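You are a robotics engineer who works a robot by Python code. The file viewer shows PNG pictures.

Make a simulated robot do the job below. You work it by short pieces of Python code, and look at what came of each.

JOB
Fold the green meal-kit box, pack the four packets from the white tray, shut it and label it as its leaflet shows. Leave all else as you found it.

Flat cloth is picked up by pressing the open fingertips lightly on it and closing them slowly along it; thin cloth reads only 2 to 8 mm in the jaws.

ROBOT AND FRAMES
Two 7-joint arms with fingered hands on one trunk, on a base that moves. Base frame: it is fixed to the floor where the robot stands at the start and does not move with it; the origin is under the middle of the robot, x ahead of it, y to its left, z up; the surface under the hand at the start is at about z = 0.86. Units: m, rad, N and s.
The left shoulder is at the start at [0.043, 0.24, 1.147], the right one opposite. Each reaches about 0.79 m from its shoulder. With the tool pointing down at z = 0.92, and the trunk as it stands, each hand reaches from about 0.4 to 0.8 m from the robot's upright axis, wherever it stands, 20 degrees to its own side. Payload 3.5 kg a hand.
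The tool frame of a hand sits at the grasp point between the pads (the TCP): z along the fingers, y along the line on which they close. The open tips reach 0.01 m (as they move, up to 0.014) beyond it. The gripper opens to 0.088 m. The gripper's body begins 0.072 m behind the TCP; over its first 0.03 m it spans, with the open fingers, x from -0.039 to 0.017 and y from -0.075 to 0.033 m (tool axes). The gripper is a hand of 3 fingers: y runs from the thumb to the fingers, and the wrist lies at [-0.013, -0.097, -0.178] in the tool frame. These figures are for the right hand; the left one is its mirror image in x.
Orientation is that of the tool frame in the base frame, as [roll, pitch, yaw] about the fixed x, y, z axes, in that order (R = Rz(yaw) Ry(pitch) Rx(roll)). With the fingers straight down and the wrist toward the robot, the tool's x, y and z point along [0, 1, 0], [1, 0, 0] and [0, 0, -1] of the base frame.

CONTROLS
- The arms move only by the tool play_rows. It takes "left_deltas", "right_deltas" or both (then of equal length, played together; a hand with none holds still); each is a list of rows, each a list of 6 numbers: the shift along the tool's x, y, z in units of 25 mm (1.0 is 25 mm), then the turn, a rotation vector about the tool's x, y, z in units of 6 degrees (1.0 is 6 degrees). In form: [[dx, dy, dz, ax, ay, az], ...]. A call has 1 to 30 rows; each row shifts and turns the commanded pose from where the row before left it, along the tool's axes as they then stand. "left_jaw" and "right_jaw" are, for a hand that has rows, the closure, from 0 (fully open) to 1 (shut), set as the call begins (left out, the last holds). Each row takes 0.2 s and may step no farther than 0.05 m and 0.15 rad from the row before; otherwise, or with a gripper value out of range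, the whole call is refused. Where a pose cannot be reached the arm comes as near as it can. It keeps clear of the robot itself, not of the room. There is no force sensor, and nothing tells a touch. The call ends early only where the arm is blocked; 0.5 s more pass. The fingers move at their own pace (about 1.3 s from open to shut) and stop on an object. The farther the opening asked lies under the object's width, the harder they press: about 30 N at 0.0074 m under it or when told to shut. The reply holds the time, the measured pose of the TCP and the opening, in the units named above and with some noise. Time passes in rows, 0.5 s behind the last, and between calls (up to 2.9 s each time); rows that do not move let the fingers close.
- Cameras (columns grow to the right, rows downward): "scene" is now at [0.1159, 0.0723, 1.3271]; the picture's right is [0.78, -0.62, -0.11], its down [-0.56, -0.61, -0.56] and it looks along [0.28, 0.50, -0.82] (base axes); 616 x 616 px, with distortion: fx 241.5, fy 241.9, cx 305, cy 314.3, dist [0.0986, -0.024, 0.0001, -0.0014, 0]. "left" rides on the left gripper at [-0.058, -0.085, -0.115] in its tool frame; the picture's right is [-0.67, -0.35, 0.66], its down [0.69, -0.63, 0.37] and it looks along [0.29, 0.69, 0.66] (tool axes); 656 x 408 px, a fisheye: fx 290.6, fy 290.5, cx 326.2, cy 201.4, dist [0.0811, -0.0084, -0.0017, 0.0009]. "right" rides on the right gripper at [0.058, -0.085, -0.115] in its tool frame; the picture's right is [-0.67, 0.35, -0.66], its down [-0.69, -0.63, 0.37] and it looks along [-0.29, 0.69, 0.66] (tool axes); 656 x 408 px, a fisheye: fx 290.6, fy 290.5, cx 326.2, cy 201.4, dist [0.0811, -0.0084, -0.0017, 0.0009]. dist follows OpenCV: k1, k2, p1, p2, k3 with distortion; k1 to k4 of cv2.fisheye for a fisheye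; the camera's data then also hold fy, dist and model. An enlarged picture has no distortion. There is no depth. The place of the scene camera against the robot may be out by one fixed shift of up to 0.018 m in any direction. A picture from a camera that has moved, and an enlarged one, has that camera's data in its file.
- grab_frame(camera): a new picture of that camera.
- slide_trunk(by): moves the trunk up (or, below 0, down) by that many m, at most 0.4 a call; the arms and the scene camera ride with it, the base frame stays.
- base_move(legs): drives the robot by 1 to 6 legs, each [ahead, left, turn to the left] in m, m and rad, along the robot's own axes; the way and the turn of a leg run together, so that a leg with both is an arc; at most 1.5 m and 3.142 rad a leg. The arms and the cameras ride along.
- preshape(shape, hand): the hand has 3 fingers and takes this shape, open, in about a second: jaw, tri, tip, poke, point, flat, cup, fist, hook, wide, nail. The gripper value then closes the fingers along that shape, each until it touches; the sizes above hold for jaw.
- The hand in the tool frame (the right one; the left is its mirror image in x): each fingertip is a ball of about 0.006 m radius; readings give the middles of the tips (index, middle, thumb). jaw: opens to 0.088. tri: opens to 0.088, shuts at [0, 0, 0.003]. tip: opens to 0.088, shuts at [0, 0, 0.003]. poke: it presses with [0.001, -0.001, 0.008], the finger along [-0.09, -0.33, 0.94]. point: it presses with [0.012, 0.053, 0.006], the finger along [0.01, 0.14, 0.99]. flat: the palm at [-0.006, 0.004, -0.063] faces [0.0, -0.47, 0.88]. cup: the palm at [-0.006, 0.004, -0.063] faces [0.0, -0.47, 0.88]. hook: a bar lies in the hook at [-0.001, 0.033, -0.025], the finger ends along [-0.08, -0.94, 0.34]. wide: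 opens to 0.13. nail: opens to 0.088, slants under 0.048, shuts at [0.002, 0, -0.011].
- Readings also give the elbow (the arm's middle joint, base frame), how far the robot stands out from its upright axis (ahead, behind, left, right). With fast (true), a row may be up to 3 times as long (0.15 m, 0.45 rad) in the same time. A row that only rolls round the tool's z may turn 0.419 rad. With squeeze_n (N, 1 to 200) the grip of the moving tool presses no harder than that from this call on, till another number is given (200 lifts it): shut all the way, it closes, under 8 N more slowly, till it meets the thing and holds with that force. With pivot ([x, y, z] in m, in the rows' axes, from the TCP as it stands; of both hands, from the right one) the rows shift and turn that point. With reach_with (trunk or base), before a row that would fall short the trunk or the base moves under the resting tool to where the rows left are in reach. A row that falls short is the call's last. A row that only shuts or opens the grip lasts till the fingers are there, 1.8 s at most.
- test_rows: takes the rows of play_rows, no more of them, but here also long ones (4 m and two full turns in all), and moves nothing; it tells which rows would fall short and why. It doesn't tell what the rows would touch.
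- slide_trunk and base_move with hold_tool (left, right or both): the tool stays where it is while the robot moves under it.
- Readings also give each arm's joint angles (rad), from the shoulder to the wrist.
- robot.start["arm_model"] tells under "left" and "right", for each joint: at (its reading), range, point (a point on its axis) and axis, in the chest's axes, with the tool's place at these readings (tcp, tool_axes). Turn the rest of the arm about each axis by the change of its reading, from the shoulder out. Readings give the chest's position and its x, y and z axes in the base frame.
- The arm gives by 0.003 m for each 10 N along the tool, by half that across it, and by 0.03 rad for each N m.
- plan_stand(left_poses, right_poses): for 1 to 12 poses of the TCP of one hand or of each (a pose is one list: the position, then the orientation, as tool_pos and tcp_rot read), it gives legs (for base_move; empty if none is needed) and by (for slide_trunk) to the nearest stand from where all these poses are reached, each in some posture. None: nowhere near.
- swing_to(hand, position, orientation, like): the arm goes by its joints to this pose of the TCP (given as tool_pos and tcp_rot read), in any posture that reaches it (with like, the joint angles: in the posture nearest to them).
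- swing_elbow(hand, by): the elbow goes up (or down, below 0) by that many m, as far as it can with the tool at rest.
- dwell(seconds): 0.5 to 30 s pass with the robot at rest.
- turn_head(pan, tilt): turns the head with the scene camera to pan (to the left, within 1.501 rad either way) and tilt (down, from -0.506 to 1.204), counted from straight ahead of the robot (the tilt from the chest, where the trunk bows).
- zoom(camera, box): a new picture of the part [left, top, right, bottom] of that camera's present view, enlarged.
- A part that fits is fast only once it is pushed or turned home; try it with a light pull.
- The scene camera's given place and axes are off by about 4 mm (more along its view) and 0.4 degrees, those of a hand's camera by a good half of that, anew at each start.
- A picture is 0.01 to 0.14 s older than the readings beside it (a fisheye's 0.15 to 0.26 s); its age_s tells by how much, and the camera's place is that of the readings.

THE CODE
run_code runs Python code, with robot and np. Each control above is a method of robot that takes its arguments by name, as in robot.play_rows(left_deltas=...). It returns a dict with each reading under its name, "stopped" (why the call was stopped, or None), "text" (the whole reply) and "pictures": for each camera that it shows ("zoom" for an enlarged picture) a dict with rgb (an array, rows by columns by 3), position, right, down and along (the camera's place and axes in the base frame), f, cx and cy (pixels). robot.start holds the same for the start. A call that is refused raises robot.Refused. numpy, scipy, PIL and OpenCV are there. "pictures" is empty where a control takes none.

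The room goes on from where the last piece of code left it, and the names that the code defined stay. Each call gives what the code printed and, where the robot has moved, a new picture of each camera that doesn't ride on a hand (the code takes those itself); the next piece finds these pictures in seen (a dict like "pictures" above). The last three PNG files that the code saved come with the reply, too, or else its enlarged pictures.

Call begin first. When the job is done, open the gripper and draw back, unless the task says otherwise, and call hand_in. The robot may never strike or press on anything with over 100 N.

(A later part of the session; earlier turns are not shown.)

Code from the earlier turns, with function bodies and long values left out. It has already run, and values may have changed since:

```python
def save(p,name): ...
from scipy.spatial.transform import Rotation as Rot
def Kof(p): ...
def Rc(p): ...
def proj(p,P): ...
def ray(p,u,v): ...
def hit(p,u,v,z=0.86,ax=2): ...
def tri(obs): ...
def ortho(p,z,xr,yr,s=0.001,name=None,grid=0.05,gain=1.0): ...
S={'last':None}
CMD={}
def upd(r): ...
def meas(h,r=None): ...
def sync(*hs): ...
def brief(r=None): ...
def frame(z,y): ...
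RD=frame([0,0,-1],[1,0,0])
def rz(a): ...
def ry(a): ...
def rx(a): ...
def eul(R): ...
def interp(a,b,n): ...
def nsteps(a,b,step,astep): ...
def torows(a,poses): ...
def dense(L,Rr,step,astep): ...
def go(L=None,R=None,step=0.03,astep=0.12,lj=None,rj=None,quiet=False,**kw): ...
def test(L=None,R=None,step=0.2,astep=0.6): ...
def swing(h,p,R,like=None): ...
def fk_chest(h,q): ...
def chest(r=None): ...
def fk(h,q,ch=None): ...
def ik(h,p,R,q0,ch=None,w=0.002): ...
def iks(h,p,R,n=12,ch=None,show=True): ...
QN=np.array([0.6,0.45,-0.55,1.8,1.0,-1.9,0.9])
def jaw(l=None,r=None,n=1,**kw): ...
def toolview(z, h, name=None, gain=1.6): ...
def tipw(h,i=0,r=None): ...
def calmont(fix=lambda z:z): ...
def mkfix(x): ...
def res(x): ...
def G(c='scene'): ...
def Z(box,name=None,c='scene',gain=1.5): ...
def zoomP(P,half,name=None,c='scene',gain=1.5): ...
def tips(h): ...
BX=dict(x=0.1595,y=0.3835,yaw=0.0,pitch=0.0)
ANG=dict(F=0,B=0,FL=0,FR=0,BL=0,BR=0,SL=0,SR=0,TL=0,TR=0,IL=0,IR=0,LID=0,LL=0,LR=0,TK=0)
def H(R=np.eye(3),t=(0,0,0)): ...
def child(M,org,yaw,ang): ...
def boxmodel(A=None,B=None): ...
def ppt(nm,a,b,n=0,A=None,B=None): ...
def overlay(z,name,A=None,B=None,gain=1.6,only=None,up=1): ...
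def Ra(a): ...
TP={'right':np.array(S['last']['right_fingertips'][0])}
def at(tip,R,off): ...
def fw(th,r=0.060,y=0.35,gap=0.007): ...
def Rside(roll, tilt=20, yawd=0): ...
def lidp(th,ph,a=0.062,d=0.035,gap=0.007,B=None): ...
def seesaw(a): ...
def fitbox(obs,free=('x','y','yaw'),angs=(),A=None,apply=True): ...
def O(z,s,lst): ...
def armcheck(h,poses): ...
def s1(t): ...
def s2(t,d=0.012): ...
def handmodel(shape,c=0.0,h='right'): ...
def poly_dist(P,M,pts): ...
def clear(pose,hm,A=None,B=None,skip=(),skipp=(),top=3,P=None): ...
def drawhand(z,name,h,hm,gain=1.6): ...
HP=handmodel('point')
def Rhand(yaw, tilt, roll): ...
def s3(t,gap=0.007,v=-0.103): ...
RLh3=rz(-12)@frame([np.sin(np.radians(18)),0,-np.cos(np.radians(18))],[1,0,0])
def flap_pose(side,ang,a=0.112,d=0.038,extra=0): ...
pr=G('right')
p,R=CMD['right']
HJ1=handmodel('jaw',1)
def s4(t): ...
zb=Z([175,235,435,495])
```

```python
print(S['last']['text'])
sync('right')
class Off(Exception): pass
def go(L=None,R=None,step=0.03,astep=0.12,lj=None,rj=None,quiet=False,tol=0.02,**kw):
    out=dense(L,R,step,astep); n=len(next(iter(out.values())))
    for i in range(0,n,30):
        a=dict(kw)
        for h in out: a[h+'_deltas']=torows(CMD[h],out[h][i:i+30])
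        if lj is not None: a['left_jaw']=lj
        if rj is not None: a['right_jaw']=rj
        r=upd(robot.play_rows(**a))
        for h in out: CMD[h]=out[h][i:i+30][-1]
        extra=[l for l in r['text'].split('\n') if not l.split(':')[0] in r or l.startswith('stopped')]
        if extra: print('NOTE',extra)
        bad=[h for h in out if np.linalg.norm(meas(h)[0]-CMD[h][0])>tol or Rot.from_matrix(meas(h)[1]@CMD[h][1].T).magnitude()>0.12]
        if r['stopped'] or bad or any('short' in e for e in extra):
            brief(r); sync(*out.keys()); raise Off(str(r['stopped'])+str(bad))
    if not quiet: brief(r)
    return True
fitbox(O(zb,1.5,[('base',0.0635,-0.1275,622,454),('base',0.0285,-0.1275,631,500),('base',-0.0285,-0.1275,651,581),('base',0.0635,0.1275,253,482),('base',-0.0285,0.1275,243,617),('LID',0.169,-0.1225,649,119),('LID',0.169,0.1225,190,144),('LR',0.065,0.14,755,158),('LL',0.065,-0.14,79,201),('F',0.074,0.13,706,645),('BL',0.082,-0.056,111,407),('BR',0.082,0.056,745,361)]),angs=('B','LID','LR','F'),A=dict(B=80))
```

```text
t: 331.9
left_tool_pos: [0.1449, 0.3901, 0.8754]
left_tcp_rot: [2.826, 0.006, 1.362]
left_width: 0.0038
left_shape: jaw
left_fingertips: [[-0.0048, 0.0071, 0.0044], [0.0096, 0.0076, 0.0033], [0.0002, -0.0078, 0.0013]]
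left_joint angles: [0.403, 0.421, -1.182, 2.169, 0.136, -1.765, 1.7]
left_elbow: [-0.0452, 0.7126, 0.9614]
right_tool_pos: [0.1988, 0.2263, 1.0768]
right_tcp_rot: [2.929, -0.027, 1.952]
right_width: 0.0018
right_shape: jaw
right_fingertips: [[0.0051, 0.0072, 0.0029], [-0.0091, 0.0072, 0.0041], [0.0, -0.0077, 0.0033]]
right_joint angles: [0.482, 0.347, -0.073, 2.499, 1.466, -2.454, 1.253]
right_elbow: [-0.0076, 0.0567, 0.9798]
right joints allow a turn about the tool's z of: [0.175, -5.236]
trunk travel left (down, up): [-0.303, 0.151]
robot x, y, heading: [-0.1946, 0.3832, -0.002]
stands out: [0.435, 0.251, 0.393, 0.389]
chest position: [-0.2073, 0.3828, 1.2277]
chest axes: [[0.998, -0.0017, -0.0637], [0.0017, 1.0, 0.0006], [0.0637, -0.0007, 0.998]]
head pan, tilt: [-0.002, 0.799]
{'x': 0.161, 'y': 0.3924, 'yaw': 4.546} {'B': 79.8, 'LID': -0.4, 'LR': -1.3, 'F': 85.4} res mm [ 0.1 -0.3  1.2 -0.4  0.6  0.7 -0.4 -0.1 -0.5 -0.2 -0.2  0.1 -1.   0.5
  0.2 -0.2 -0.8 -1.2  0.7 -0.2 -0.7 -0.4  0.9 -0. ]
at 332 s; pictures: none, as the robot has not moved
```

```python
HPL=handmodel('point',h='left'); TP['left']=TP['right']*[-1,1,1]
MY=np.diag([1,-1,1.]); MX=np.diag([-1,1,1.])
def RH(h,yaw,tilt,roll):
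    R=Rhand(yaw,tilt,roll)
    if h=='left': R=MY@R@MX
    return rz(BX['yaw'])@R
def earpose(nm,t,ori,r=0.06,hh=0.038,gap=0.007):
    h='right' if nm[1]=='R' else 'left'; s={'FL':-1,'FR':1,'BL':1,'BR':-1}[nm]
    f=lambda i:np.interp(t,[o[0] for o in ori],[o[i] for o in ori])
    return at(ppt(nm,r,-s*hh,-gap,{nm:t}),RH(h,f(1),f(2),f(3)),TP[h])
oriB=[(0,122,45,10),(45,105,45,0),(90,90,45,0),(135,75,50,0)]
for t in (0,20,45,70,90,110,135): print(t,clear(earpose('BR',t,oriB),HP,A=dict(BR=t),skip=('Itip',)))
armcheck('right',[earpose('BR',t,oriB) for t in (-15,0,45,90,135)])
```

```text
0 [(0.0058, 'BR', 'I'), (0.0076, 'table', 'M'), (0.0349, 'IR', 'thumb')]
20 [(0.0087, 'BR', 'I'), (0.009, 'table', 'cam'), (0.0219, 'IR', 'thumb')]
45 [(0.0094, 'table', 'cam'), (0.0115, 'BR', 'I'), (0.0174, 'IR', 'M')]
70 [(0.0123, 'table', 'cam'), (0.0131, 'BR', 'I'), (0.0184, 'IR', 'M')]
90 [(0.0134, 'table', 'cam'), (0.0135, 'BR', 'I'), (0.0194, 'SR', 'M')]
110 [(0.013, 'BR', 'I'), (0.0195, 'IR', 'cam'), (0.0204, 'table', 'cam')]
135 [(0.0113, 'BR', 'I'), (0.0225, 'SR', 'M'), (0.0245, 'table', 'M')]
[0.316 0.187 0.858] e 0.0610 q [ 1.02  0.39 -0.27  0.19  2.65 -2.47 -1.12] elb [0.11 0.09 1.1 ] wr [0.359 0.03  0.963] [0.34  0.079 0.947]
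[0.301 0.182 0.86 ] e 0.0517 q [ 1.01  0.4  -0.32  0.19  2.75 -2.53 -1.07] elb [0.11 0.08 1.09] wr [0.356 0.025 0.959] [0.335 0.074 0.944]
[0.256 0.189 0.869] e 0.0000 q [ 0.96  0.39 -0.19  0.14  2.81 -2.62 -1.1 ] elb [0.1  0.08 1.08] wr [0.333 0.01  0.926] [0.315 0.062 0.919]
[0.222 0.223 0.873] e 0.0517 q [ 0.91  0.34 -0.11  0.08  2.76 -2.48 -1.21] elb [0.09 0.09 1.07] wr [0.306 0.023 0.884] [0.295 0.076 0.883]
[0.22  0.262 0.874] e 0.0924 q [ 0.9   0.28 -0.09  0.08  2.61 -2.18 -1.37] elb [0.09 0.1  1.06] wr [0.299 0.054 0.867] [0.296 0.109 0.866]
at 332 s; pictures: none, as the robot has not moved
```

```python
def armcheck(h,poses,q=None):
    q=np.array(S['last'][h+'_joint angles'] if q is None else q)
    for p,R in poses:
        q1,e=ik(h,p,R,q)
        if e>0.002:
            q2,e2=ik(h,p,R,QN)
            if e2<e: q1,e=q2,e2
        q=q1; pts=fk(h,q)[2]; print(np.round(p,3),'e %.4f'%e,'q',np.round(q,2),'elb',np.round(pts[3],2),'wr',np.round(pts[5],3))
oriB=[(0,115,66,15),(45,100,68,5),(90,85,68,0),(135,72,66,0)]
for t in (0,20,45,70,90,110,135): print(t,clear(earpose('BR',t,oriB,hh=0.042),HP,A=dict(BR=t),skip=('Itip',)))
armcheck('right',[earpose('BR',t,oriB,hh=0.042) for t in (-15,0,45,90,135)])
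```

```text
0 [(0.0017, 'BR', 'I'), (0.0351, 'table', 'M'), (0.0455, 'SR', 'I')]
20 [(0.0044, 'BR', 'I'), (0.0401, 'table', 'M'), (0.044, 'IR', 'thumb')]
45 [(0.0073, 'BR', 'I'), (0.0441, 'IR', 'M'), (0.046, 'table', 'M')]
70 [(0.0093, 'BR', 'I'), (0.0473, 'IR', 'M'), (0.0476, 'TR', 'M')]
90 [(0.0102, 'BR', 'I'), (0.0477, 'LR', 'M'), (0.0486, 'SR', 'M')]
110 [(0.0106, 'BR', 'I'), (0.0461, 'LR', 'M'), (0.0474, 'SR', 'M')]
135 [(0.01, 'BR', 'I'), (0.0332, 'B', 'M'), (0.0373, 'LR', 'M')]
[0.315 0.173 0.878] e 0.0039 q [ 1.08  0.37  0.14  0.21  1.98 -2.32 -1.13] elb [0.12 0.08 1.11] wr [0.378 0.027 1.003]
[0.3   0.167 0.88 ] e 0.0001 q [ 0.93  0.37  0.12  0.51  2.16 -2.46 -0.89] elb [0.09 0.07 1.07] wr [0.368 0.021 1.003]
[0.252 0.174 0.89 ] e 0.0000 q [ 0.56  0.38  0.08  1.22  2.27 -2.36 -0.62] elb [0.01 0.04 1.  ] wr [0.296 0.023 1.018]
[0.219 0.21  0.895] e 0.0000 q [ 0.36  0.25  0.15  1.59  2.06 -2.21 -0.51] elb [-0.05  0.07  0.96] wr [0.231 0.053 1.023]
[0.217 0.255 0.891] e 0.0000 q [ 0.25  0.05  0.18  1.76  1.75 -2.02 -0.51] elb [-0.08  0.13  0.94] wr [0.192 0.095 1.014]
at 332 s; pictures: none, as the robot has not moved
```

```python
p=G(); bl=hit(p,415,307,0.861); tl=hit(p,436,193,bl[1],1); print(bl,tl)
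oriB=[(0,106,66,18),(45,98,68,5),(90,85,68,0),(135,72,66,0)]
ep=lambda t,**k:earpose('BR',t,oriB,hh=0.042,**k)
print(clear(ep(0),HP,A=dict(BR=0),skip=('Itip',)))
armcheck('right',[ep(-10)])
go(R=[([0.22,0.13,1.05],rz(60)@RD)],quiet=True); upd(robot.preshape(shape='point',hand='right'))
a=ep(-10)
go(R=[(a[0]+[-0.02,-0.05,0.07],a[1]),(a[0]+[0,-0.01,0.045],a[1]),a],step=0.015)
zb=zoomP(ppt('BR',0.04,0.03),60); overlay(zb,'o1.png')
```

```text
[0.41315885 0.05314866 0.861     ] [0.55750224 0.05314866 1.12326336]
[(-0.0005, 'BR', 'I'), (0.035, 'table', 'M'), (0.0428, 'IR', 'thumb')]
[0.3   0.167 0.879] e 0.0002 q [ 0.81  0.21  0.55  0.83  1.92 -2.6  -0.61] elb [0.07 0.1  1.03] wr [0.339 0.01  1.002]
l [0.1452 0.3904 0.8752] err [-2.8  0.4  7.2] aerr 0.006 w 0.0045 z [ 0.3  -0.07 -0.95] y [ 0.93 -0.2   0.31] elb [-0.05  0.71  0.96] q [ 0.4   0.42 -1.18  2.17  0.13 -1.77  1.7 ]
r [0.3006 0.164  0.8788] err [ 0.6 -2.5  0.1] aerr 0.005 w 0.0807 z [-0.14  0.38 -0.91] y [-0.01  0.92  0.39] elb [0.06 0.06 1.03] q [ 0.75  0.36  0.19  0.84  2.12 -2.33 -0.72]
at 339 s; pictures: scene, o1.png
```

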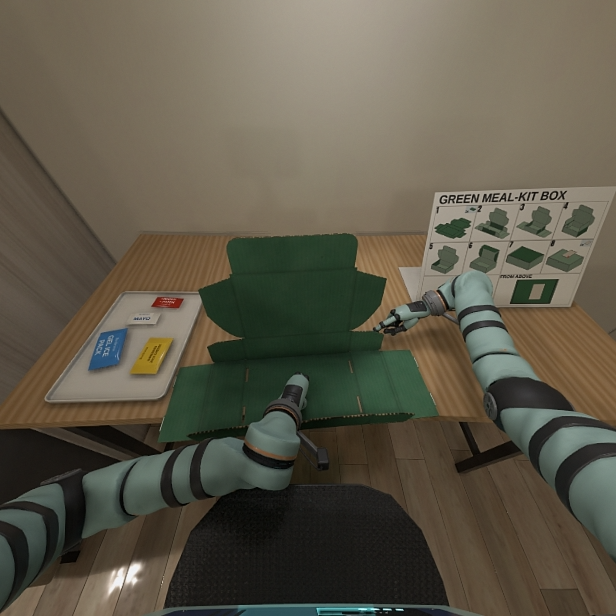

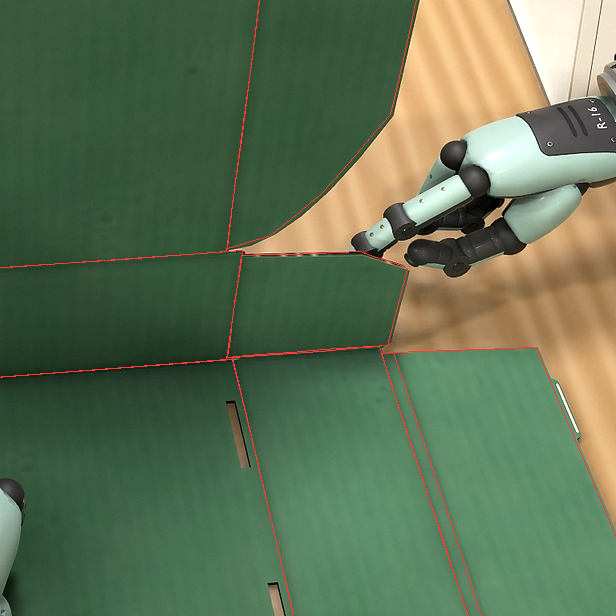

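```python
go(R=[ep(t) for t in range(0,61,10)],step=0.008,quiet=True)
zb=zoomP(ppt('BR',0.0,0.03),60); overlay(zb,'o1.png',A=dict(BR=60))
go(R=[ep(t) for t in list(range(70,121,10))+[128]],step=0.008)
zb=zoomP(ppt('BR',0.0,0.03),60); overlay(zb,'o2.png',A=dict(BR=128))
go(R=[ep(t) for t in range(120,59,-10)],step=0.01,quiet=True)
zb=zoomP(ppt('BR',0.0,0.03),60); overlay(zb,'o3.png',A=dict(BR=85))
```

```text
l [0.1431 0.3898 0.8747] err [-4.9 -0.2  6.7] aerr 0.006 w 0.0016 z [ 0.3  -0.07 -0.95] y [ 0.93 -0.2   0.31] elb [-0.05  0.71  0.96] q [ 0.4   0.42 -1.18  2.17  0.14 -1.76  1.7 ]
r [0.2154 0.2461 0.8917] err [ 0.5 -2.   0.1] aerr 0.010 w 0.0 z [ 0.08  0.4  -0.91] y [0.19 0.89 0.41] elb [-0.08  0.09  0.94] q [ 0.24  0.19  0.09  1.76  1.83 -1.91 -0.52]
at 348 s; pictures: scene, o1.png, o2.png, o3.png
```

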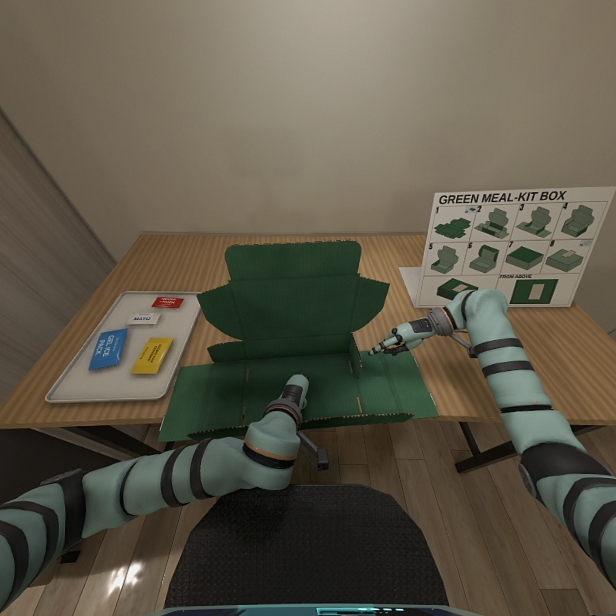

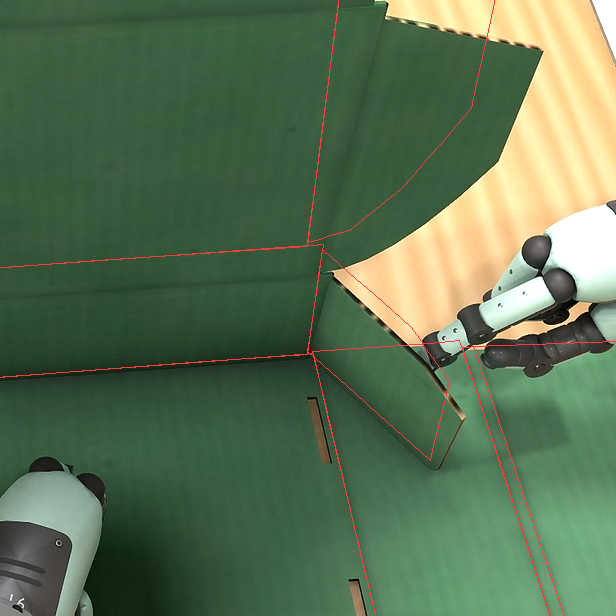

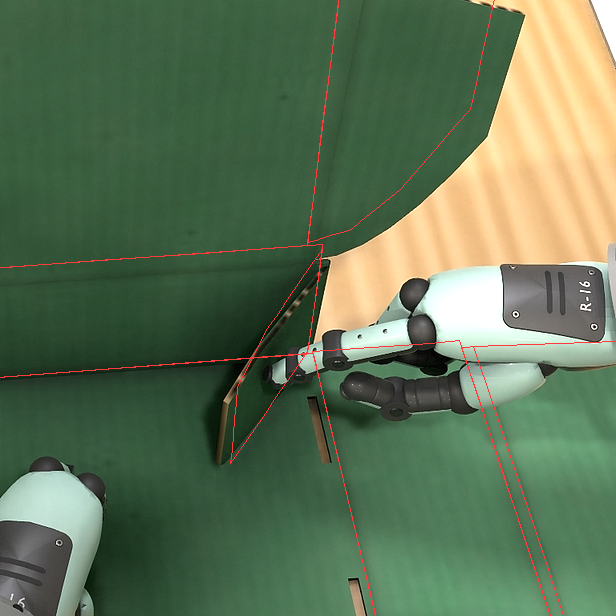

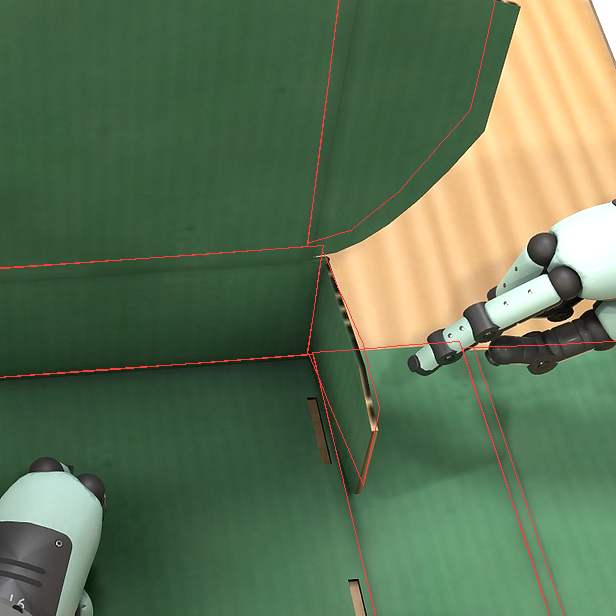

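```python
ANG.update(BR=86,B=85)
oriF=[(0,62,66,-5),(45,78,68,0),(90,92,68,0),(135,104,66,8)]
ef=lambda t,**k:earpose('FR',t,oriF,hh=0.042,**k)
for t in (0,20,45,70,90,110,130): print(t,clear(ef(t),HP,A=dict(FR=t),skip=('Itip',)))
armcheck('right',[ef(t) for t in (-15,0,45,90,130)])
a=ef(-15); c=CMD['right']
appr=[(c[0]+[0,-0.03,0.07],c[1]),(a[0]+[0,-0.01,0.07],a[1]),a]
test(R=appr+[ef(t) for t in (0,45,90,130)])
```

```text
0 [(0.0019, 'FR', 'I'), (0.0413, 'IR', 'M'), (0.0454, 'SR', 'I')]
20 [(0.0044, 'FR', 'I'), (0.0389, 'IR', 'M'), (0.0409, 'table', 'M')]
45 [(0.007, 'FR', 'I'), (0.0416, 'IR', 'M'), (0.0436, 'table', 'M')]
70 [(0.0091, 'FR', 'I'), (0.0429, 'IR', 'M'), (0.0435, 'TR', 'M')]
90 [(0.0101, 'FR', 'I'), (0.0326, 'BR', 'I'), (0.0434, 'SR', 'M')]
110 [(0.0106, 'FR', 'I'), (0.0176, 'BR', 'M'), (0.0418, 'SR', 'M')]
130 [(0.0101, 'FR', 'I'), (0.0128, 'BR', 'M'), (0.0397, 'SR', 'M')]
[0.06  0.148 0.882] e 0.0000 q [-0.29  0.19  0.35  2.16  2.05 -2.03 -0.61] elb [-0.25  0.08  0.94] wr [ 0.016 -0.006  1.005]
[0.076 0.146 0.883] e 0.0000 q [-0.24  0.2   0.35  2.13  2.05 -2.03 -0.6 ] elb [-0.24  0.07  0.94] wr [ 0.032 -0.009  1.006]
[0.128 0.162 0.887] e 0.0000 q [ 0.01  0.34  0.21  1.93  2.12 -2.1  -0.52] elb [-0.16  0.03  0.94] wr [0.12  0.005 1.016]
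[0.159 0.207 0.889] e 0.0000 q [ 0.22  0.35  0.04  1.75  2.19 -2.19 -0.53] elb [-0.09  0.04  0.95] wr [0.19  0.053 1.018]
[0.149 0.248 0.887] e 0.0000 q [ 0.24  0.31 -0.05  1.73  2.19 -2.19 -0.49] elb [-0.08  0.05  0.95] wr [0.197 0.094 1.01 ]
every row is in reach
right fingertips at the last pose, as now bent (base frame): [[0.13, 0.292, 0.909], [0.164, 0.224, 0.928], [0.134, 0.258, 0.919]]
at 348 s; pictures: scene
```

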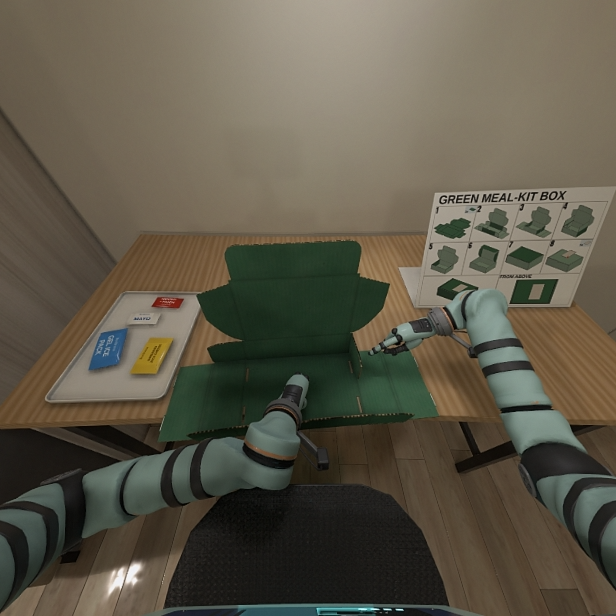

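```python
oriF=[(0,62,66,-5),(45,76,68,0),(90,86,68,0),(135,96,66,5)]
go(R=appr,step=0.02,quiet=True)
zb=zoomP(ppt('FR',0.0,-0.03),60); overlay(zb,'o1.png')
go(R=[ef(t) for t in list(range(0,121,10))+[130]],step=0.008)
zb=zoomP(ppt('FR',0.0,-0.03),60); overlay(zb,'o2.png',A=dict(FR=130))
go(R=[ef(t) for t in range(120,59,-10)],step=0.01,quiet=True)
zb=zoomP(ppt('FR',0.0,-0.03),60); overlay(zb,'o3.png',A=dict(FR=87))
```

```text
l [0.1437 0.3905 0.8759] err [-4.3  0.5  7.9] aerr 0.006 w 0.0045 z [ 0.3  -0.07 -0.95] y [ 0.93 -0.2   0.31] elb [-0.05  0.71  0.96] q [ 0.4   0.42 -1.18  2.17  0.14 -1.76  1.7 ]
r [0.1461 0.2452 0.8862] err [ 1.3 -0.9 -0.5] aerr 0.006 w 0.0807 z [-0.06  0.4  -0.92] y [-0.07  0.91  0.4 ] elb [-0.1   0.05  0.95] q [ 0.17  0.31 -0.02  1.82  2.11 -2.09 -0.51]
at 361 s; pictures: scene, o1.png, o2.png, o3.png
```

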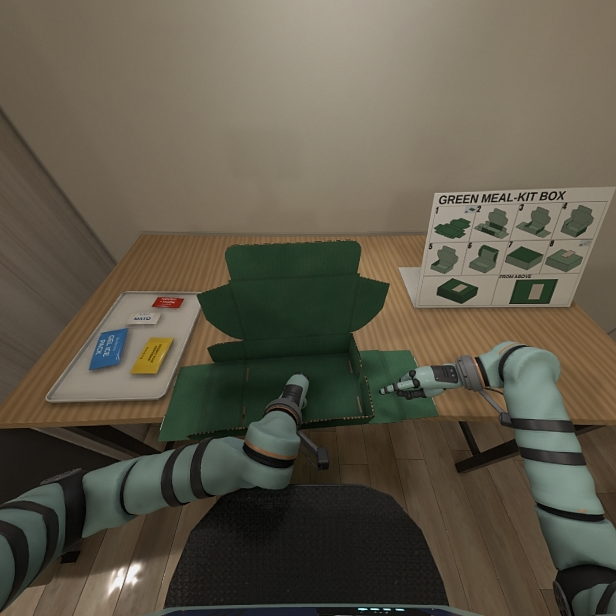

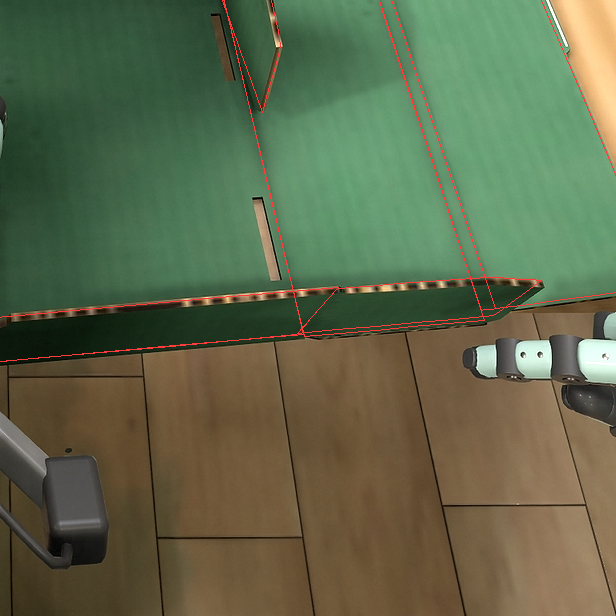

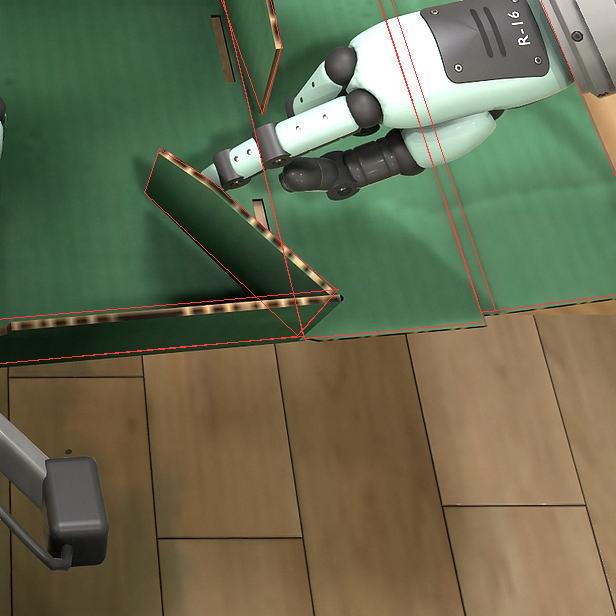

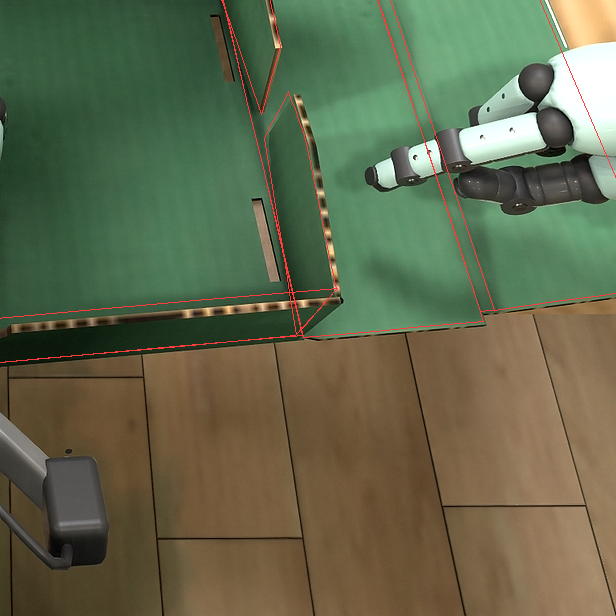

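```python
ANG.update(FR=85,F=83)
pL=CMD['left'][0]
go(L=[(pL+[0.005,0,0.025],RLh3),(pL+[0.015,0,0.04],rz(-25)@RD),([0.14,0.46,0.99],rz(-45)@RD)],step=0.015,quiet=True)
e=ppt('IR',0.03,0.083); Re=Rhand(90,80,0); t0=np.array([e[0]+0.014,e[1],0.8665])
print(e,clear(at(t0,Re,TP['right']),HP,skip=('Itip',)))
go(R=[at([0.16,0.16,0.93],Re,TP['right']),at(t0+[0,0,0.04],Re,TP['right']),at(t0+[0,0,0.01],Re,TP['right'])],step=0.02,quiet=True)
go(R=[at(t0,Re,TP['right'])],step=0.004,quiet=True); print(tipw('right'))
go(R=[at(t0+[-0.009-0.026,0,0],Re,TP['right'])],step=0.003,quiet=True); print(tipw('right'))
go(R=[at(t0+[-0.028,0,0.003],Re,TP['right']),at(t0+[-0.028,-0.02,0.06],Re,TP['right'])],step=0.015,quiet=True)
zb=Z([155,235,435,515]); overlay(zb,'o2.png',up=1.5)
```

```text
[0.26313528 0.15525499 0.862     ] [(0.0114, 'table', 'I'), (0.0151, 'IR', 'I'), (0.0376, 'TR', 'I')]
[0.2800211  0.15221279 0.86730596]
[0.24584392 0.15533527 0.86833292]
at 373 s; pictures: scene, o2.png
```

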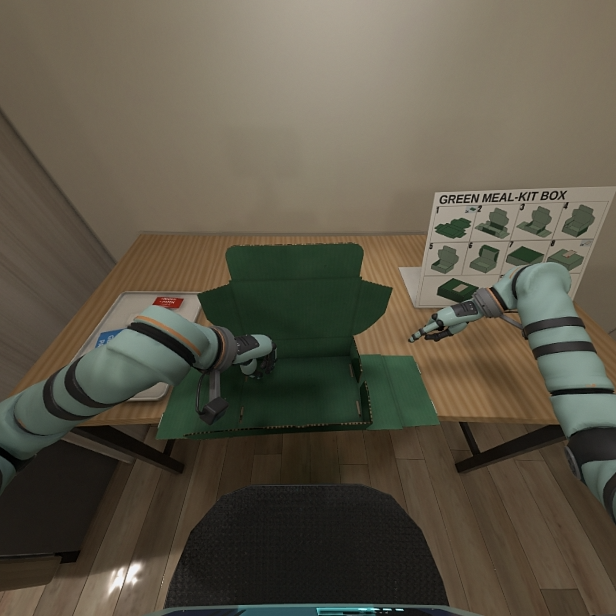

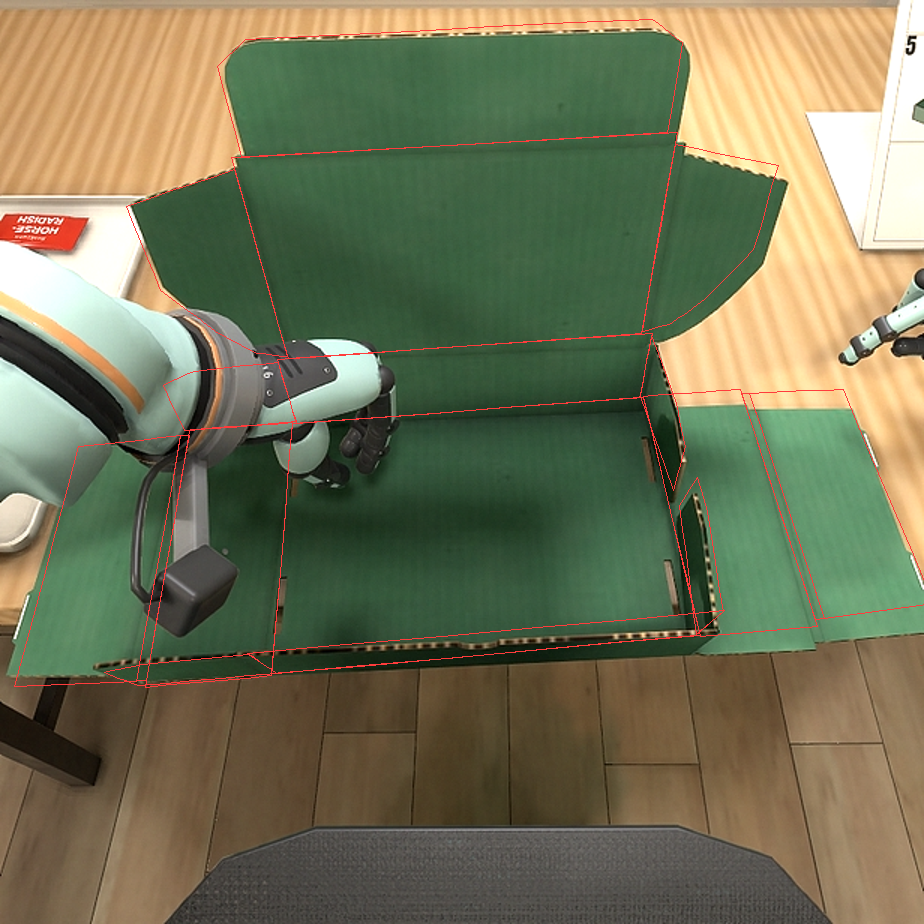

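```python
go(L=[([0.12,0.55,1.05],rz(-60)@RD),([0.10,0.75,1.08],rz(-80)@RD)],quiet=True)
upd(robot.preshape(shape='point',hand='left'))
zb=Z([145,225,455,535]); overlay(zb,'o2.png',B=dict(x=0.1555,y=0.392,yaw=2.2),up=1.5)
za=Z([140,340,250,450],'z1.png')
```

```text
at 379 s; pictures: scene, o2.png, z1.png
```

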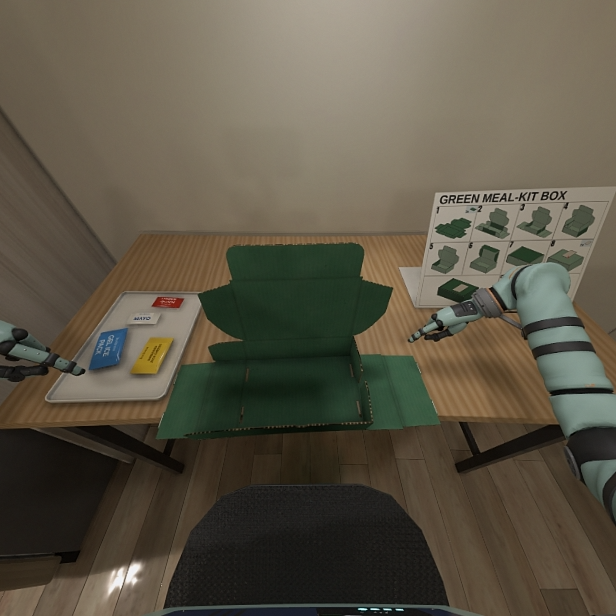

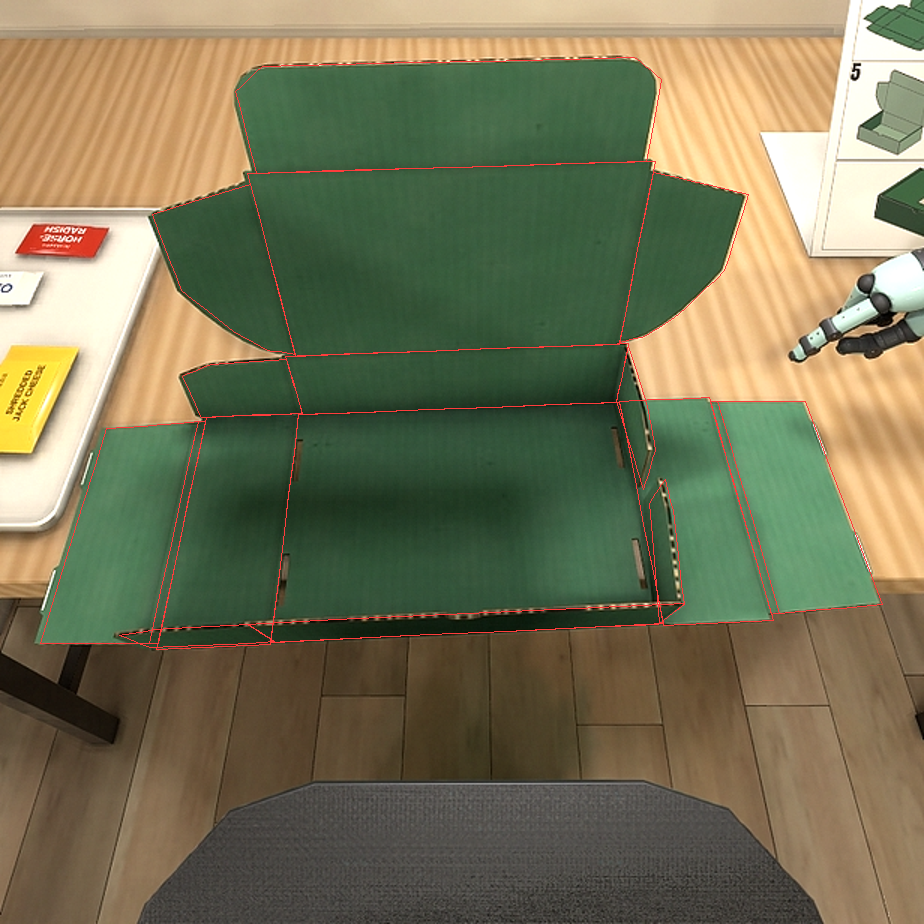

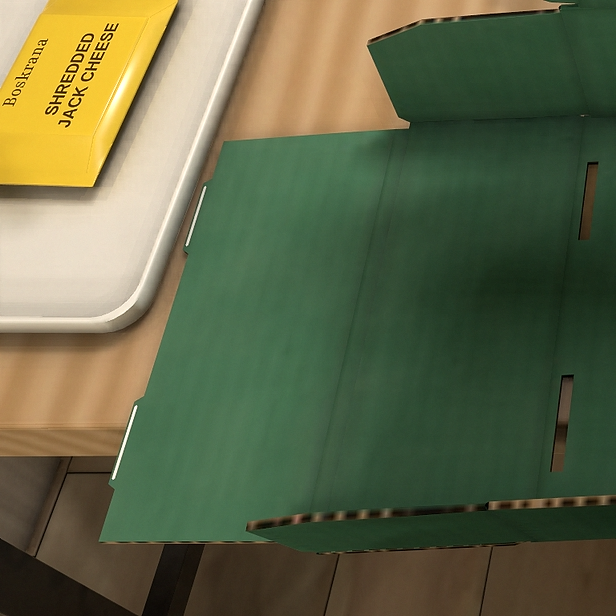

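```python
BX.update(x=0.1555,y=0.392,yaw=2.2); ANG.update(F=83.5)
go(R=[([0.2,0.13,1.0],rz(80)@RD)],quiet=True); upd(robot.preshape(shape='jaw',hand='right')); jaw(r=0.1)
def boxp(u,v,h=0): return np.array([BX['x'],BX['y'],0.862])+rz(BX['yaw'])@np.array([u,v,h])
RRh=rz(80)@RD; hr=boxp(0.005,-0.025); hr[2]=0.868
print(clear((hr,RRh),handmodel('jaw',0.1),skipp=('base',),top=4))
go(R=[(hr+[0,-0.08,0.12],RRh),(hr+[0,0,0.11],RRh),(hr+[0,0,0.015],RRh)],step=0.02,quiet=True)
go(R=[(hr,RRh)],step=0.004,quiet=True); print(tips('right'))
TP['left']=np.array(S['last']['left_fingertips'][0]); print(TP)
ep=lambda t,**k:earpose('BL',t,oriB,hh=0.042,**k)
for t in (0,45,90,128): print(t,clear(ep(t),HPL,A=dict(BL=t),skip=('Itip',)))
a=ep(-12); appr=[(a[0]+[-0.05,0.06,0.10],a[1]),(a[0]+[0,0.012,0.06],a[1]),a]
armcheck('left',appr+[ep(128)]); test(L=appr+[ep(t) for t in (0,45,90,128)])
```

```text
[(-0.002, 'table', 'Mtip'), (0.0366, 'F', 'cam'), (0.0413, 'FR', 'cam'), (0.0451, 'BR', 'wrist')]
[[0.1633, 0.4134, 0.8689], [0.1772, 0.4099, 0.8703], [0.1521, 0.3209, 0.869]]
{'right': array([0.0123, 0.0523, 0.0002]), 'left': array([-0.0105,  0.0514,  0.0005])}
0 [(-0.0012, 'BL', 'I'), (0.037, 'table', 'M'), (0.0433, 'IL', 'thumb')]
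45 [(0.006, 'BL', 'I'), (0.0418, 'IL', 'M'), (0.0438, 'table', 'M')]
90 [(0.0094, 'BL', 'I'), (0.0433, 'LL', 'M'), (0.0444, 'SL', 'M')]
128 [(0.0098, 'BL', 'I'), (0.0375, 'B', 'M'), (0.0382, 'LL', 'M')]
[0.214 0.691 0.981] e 0.0000 q [ 0.41  0.65  0.23  1.47  2.62 -2.42 -0.22] elb [-0.03  0.8   1.02] wr [0.235 0.851 1.105]
[0.264 0.643 0.941] e 0.0000 q [ 0.56  0.47  0.23  1.27  2.36 -2.4  -0.35] elb [0.01 0.75 1.01] wr [0.285 0.803 1.065]
[0.264 0.631 0.881] e 0.0000 q [ 0.55  0.36  0.28  1.14  2.17 -2.37 -0.55] elb [0.01 0.72 1.  ] wr [0.285 0.791 1.005]
[0.186 0.54  0.888] e 0.0000 q [ 0.14 -0.03  0.31  1.9   1.78 -2.16 -0.46] elb [-0.12  0.62  0.93] wr [0.148 0.696 1.012]
every row is in reach
left fingertips at the last pose, as now bent (base frame): [[0.187, 0.492, 0.914], [0.183, 0.566, 0.935], [0.173, 0.522, 0.925]]
at 388 s; pictures: scene
```

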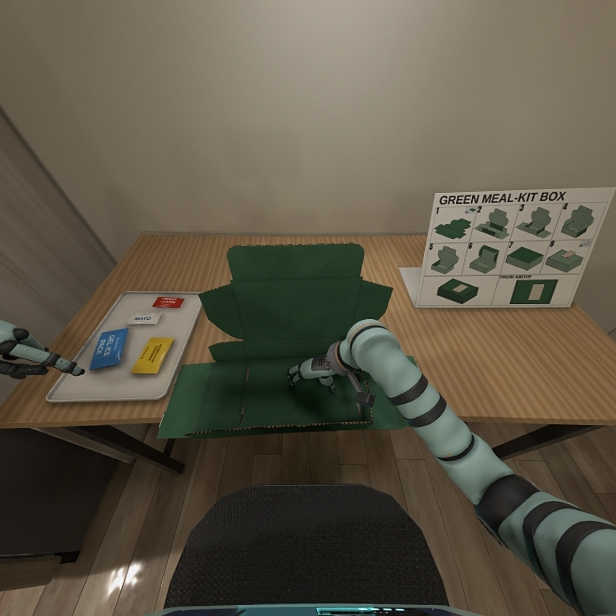

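```python
go(L=appr,step=0.02,quiet=True)
zb=zoomP(ppt('BL',0.0,-0.03),60); overlay(zb,'o1.png')
go(L=[ep(t) for t in list(range(0,121,10))+[129]],step=0.008)
zb=zoomP(ppt('BL',0.0,-0.03),60); overlay(zb,'o2.png',A=dict(BL=129))
go(L=[ep(t) for t in range(120,59,-10)],step=0.01,quiet=True)
zb=zoomP(ppt('BL',0.0,-0.03),60); overlay(zb,'o3.png',A=dict(BL=86))
```

```text
l [0.1842 0.5408 0.8945] err [-2.3  1.5  6.4] aerr 0.007 w 0.0805 z [ 0.13 -0.39 -0.91] y [ 0.29 -0.87  0.41] elb [-0.13  0.69  0.93] q [ 0.09  0.22  0.11  1.94  1.78 -1.82 -0.5 ]
r [0.1616 0.3666 0.8717] err [ 0.1 -0.6  3.7] aerr 0.013 w 0.0775 z [ 0.    0.01 -1.  ] y [0.17 0.98 0.01] elb [-0.05  0.1   0.95] q [ 0.36  0.24 -0.52  1.92  1.33 -1.78 -0.03]
at 402 s; pictures: scene, o1.png, o2.png, o3.png
```

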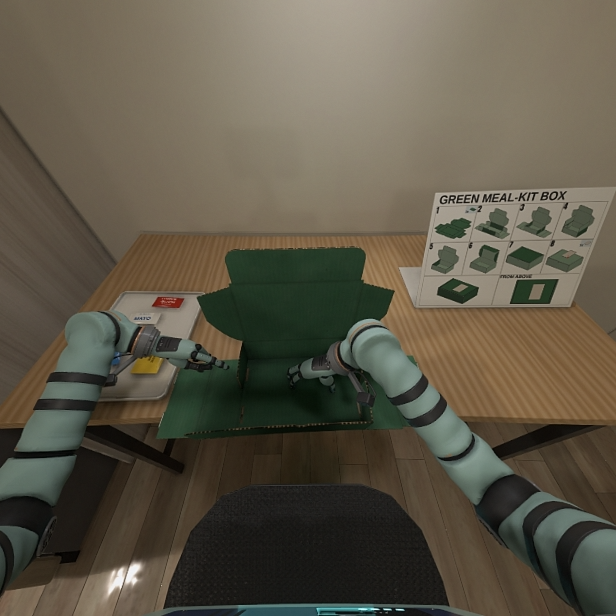

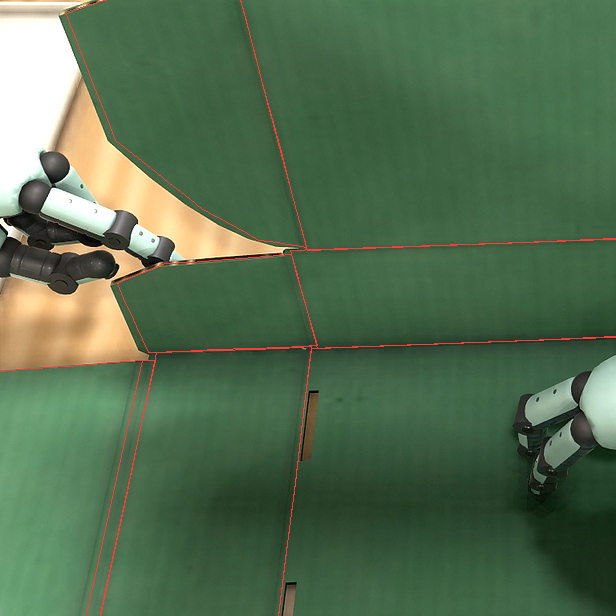

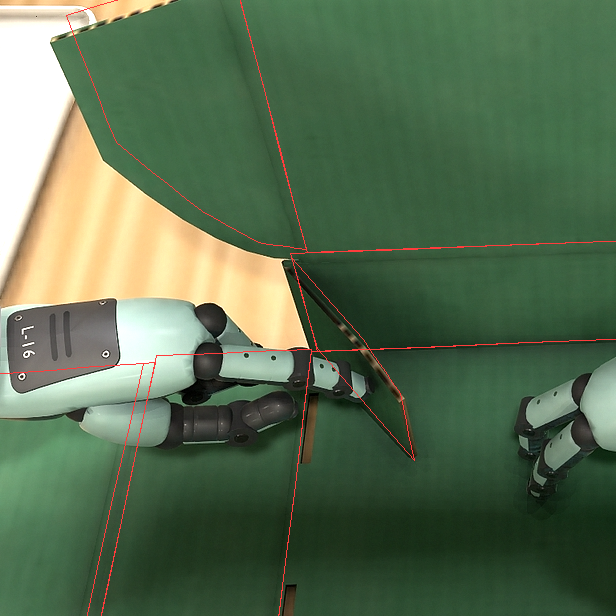

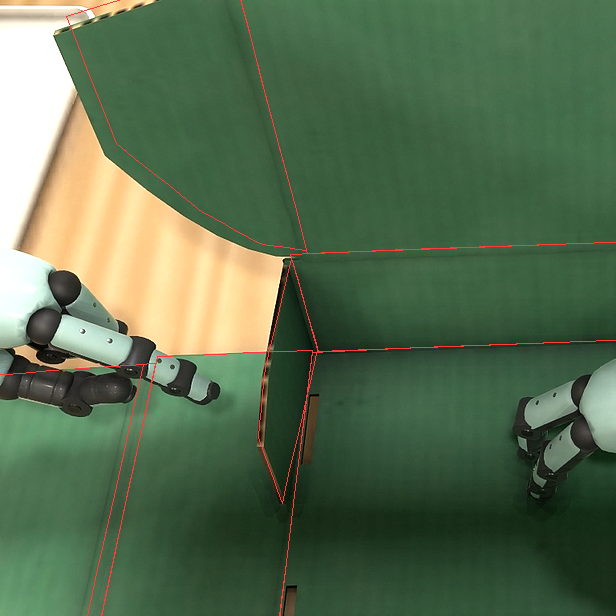

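```python
ANG.update(BL=86,B=87.5)
ef=lambda t,**k:earpose('FL',t,oriF,hh=0.042,**k)
for t in (0,45,90,130): print(t,clear(ef(t),HPL,A=dict(FL=t),skip=('Itip',)))
a=ef(-13); c=CMD['left']
appr=[(c[0]+[0,0.03,0.07],c[1]),(a[0]+[0,0.01,0.07],a[1]),a]
r=test(L=appr+[ef(t) for t in (0,45,90,130)])
if 'every row is in reach' in r['text']:
    go(L=appr,step=0.02,quiet=True)
    zb=zoomP(ppt('FL',0.0,0.03),60); overlay(zb,'o1.png')
    go(L=[ef(t) for t in list(range(0,121,10))+[131]],step=0.008)
    zb=zoomP(ppt('FL',0.0,0.03),60); overlay(zb,'o2.png',A=dict(FL=131))
    go(L=[ef(t) for t in range(120,59,-10)],step=0.01,quiet=True)
    zb=Z([145,225,455,535]); overlay(zb,'o3.png',A=dict(FL=86),up=1.5)
```

```text
0 [(0.0028, 'FL', 'I'), (0.0427, 'IL', 'M'), (0.0463, 'SL', 'I')]
45 [(0.0073, 'FL', 'I'), (0.0433, 'IL', 'M'), (0.0453, 'table', 'M')]
90 [(0.0094, 'FL', 'I'), (0.0347, 'BL', 'I'), (0.0458, 'SL', 'M')]
130 [(0.0081, 'FL', 'I'), (0.0185, 'BL', 'M'), (0.0406, 'F', 'Ttip')]
every row is in reach
left fingertips at the last pose, as now bent (base frame): [[0.107, 0.487, 0.916], [0.125, 0.561, 0.935], [0.102, 0.521, 0.926]]
l [0.1154 0.5345 0.8932] err [-3.1  0.8  4.4] aerr 0.006 w 0.0805 z [-0.02 -0.41 -0.91] y [ 0.03 -0.91  0.41] elb [-0.15  0.74  0.95] q [ 0.03  0.39 -0.02  1.99  2.06 -1.91 -0.52]
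r [0.1618 0.367  0.8713] err [ 0.3 -0.2  3.3] aerr 0.014 w 0.0764 z [ 0.    0.01 -1.  ] y [0.18 0.98 0.01] elb [-0.05  0.09  0.95] q [ 0.36  0.24 -0.52  1.92  1.33 -1.78 -0.03]
at 415 s; pictures: scene, o1.png, o2.png, o3.png
```

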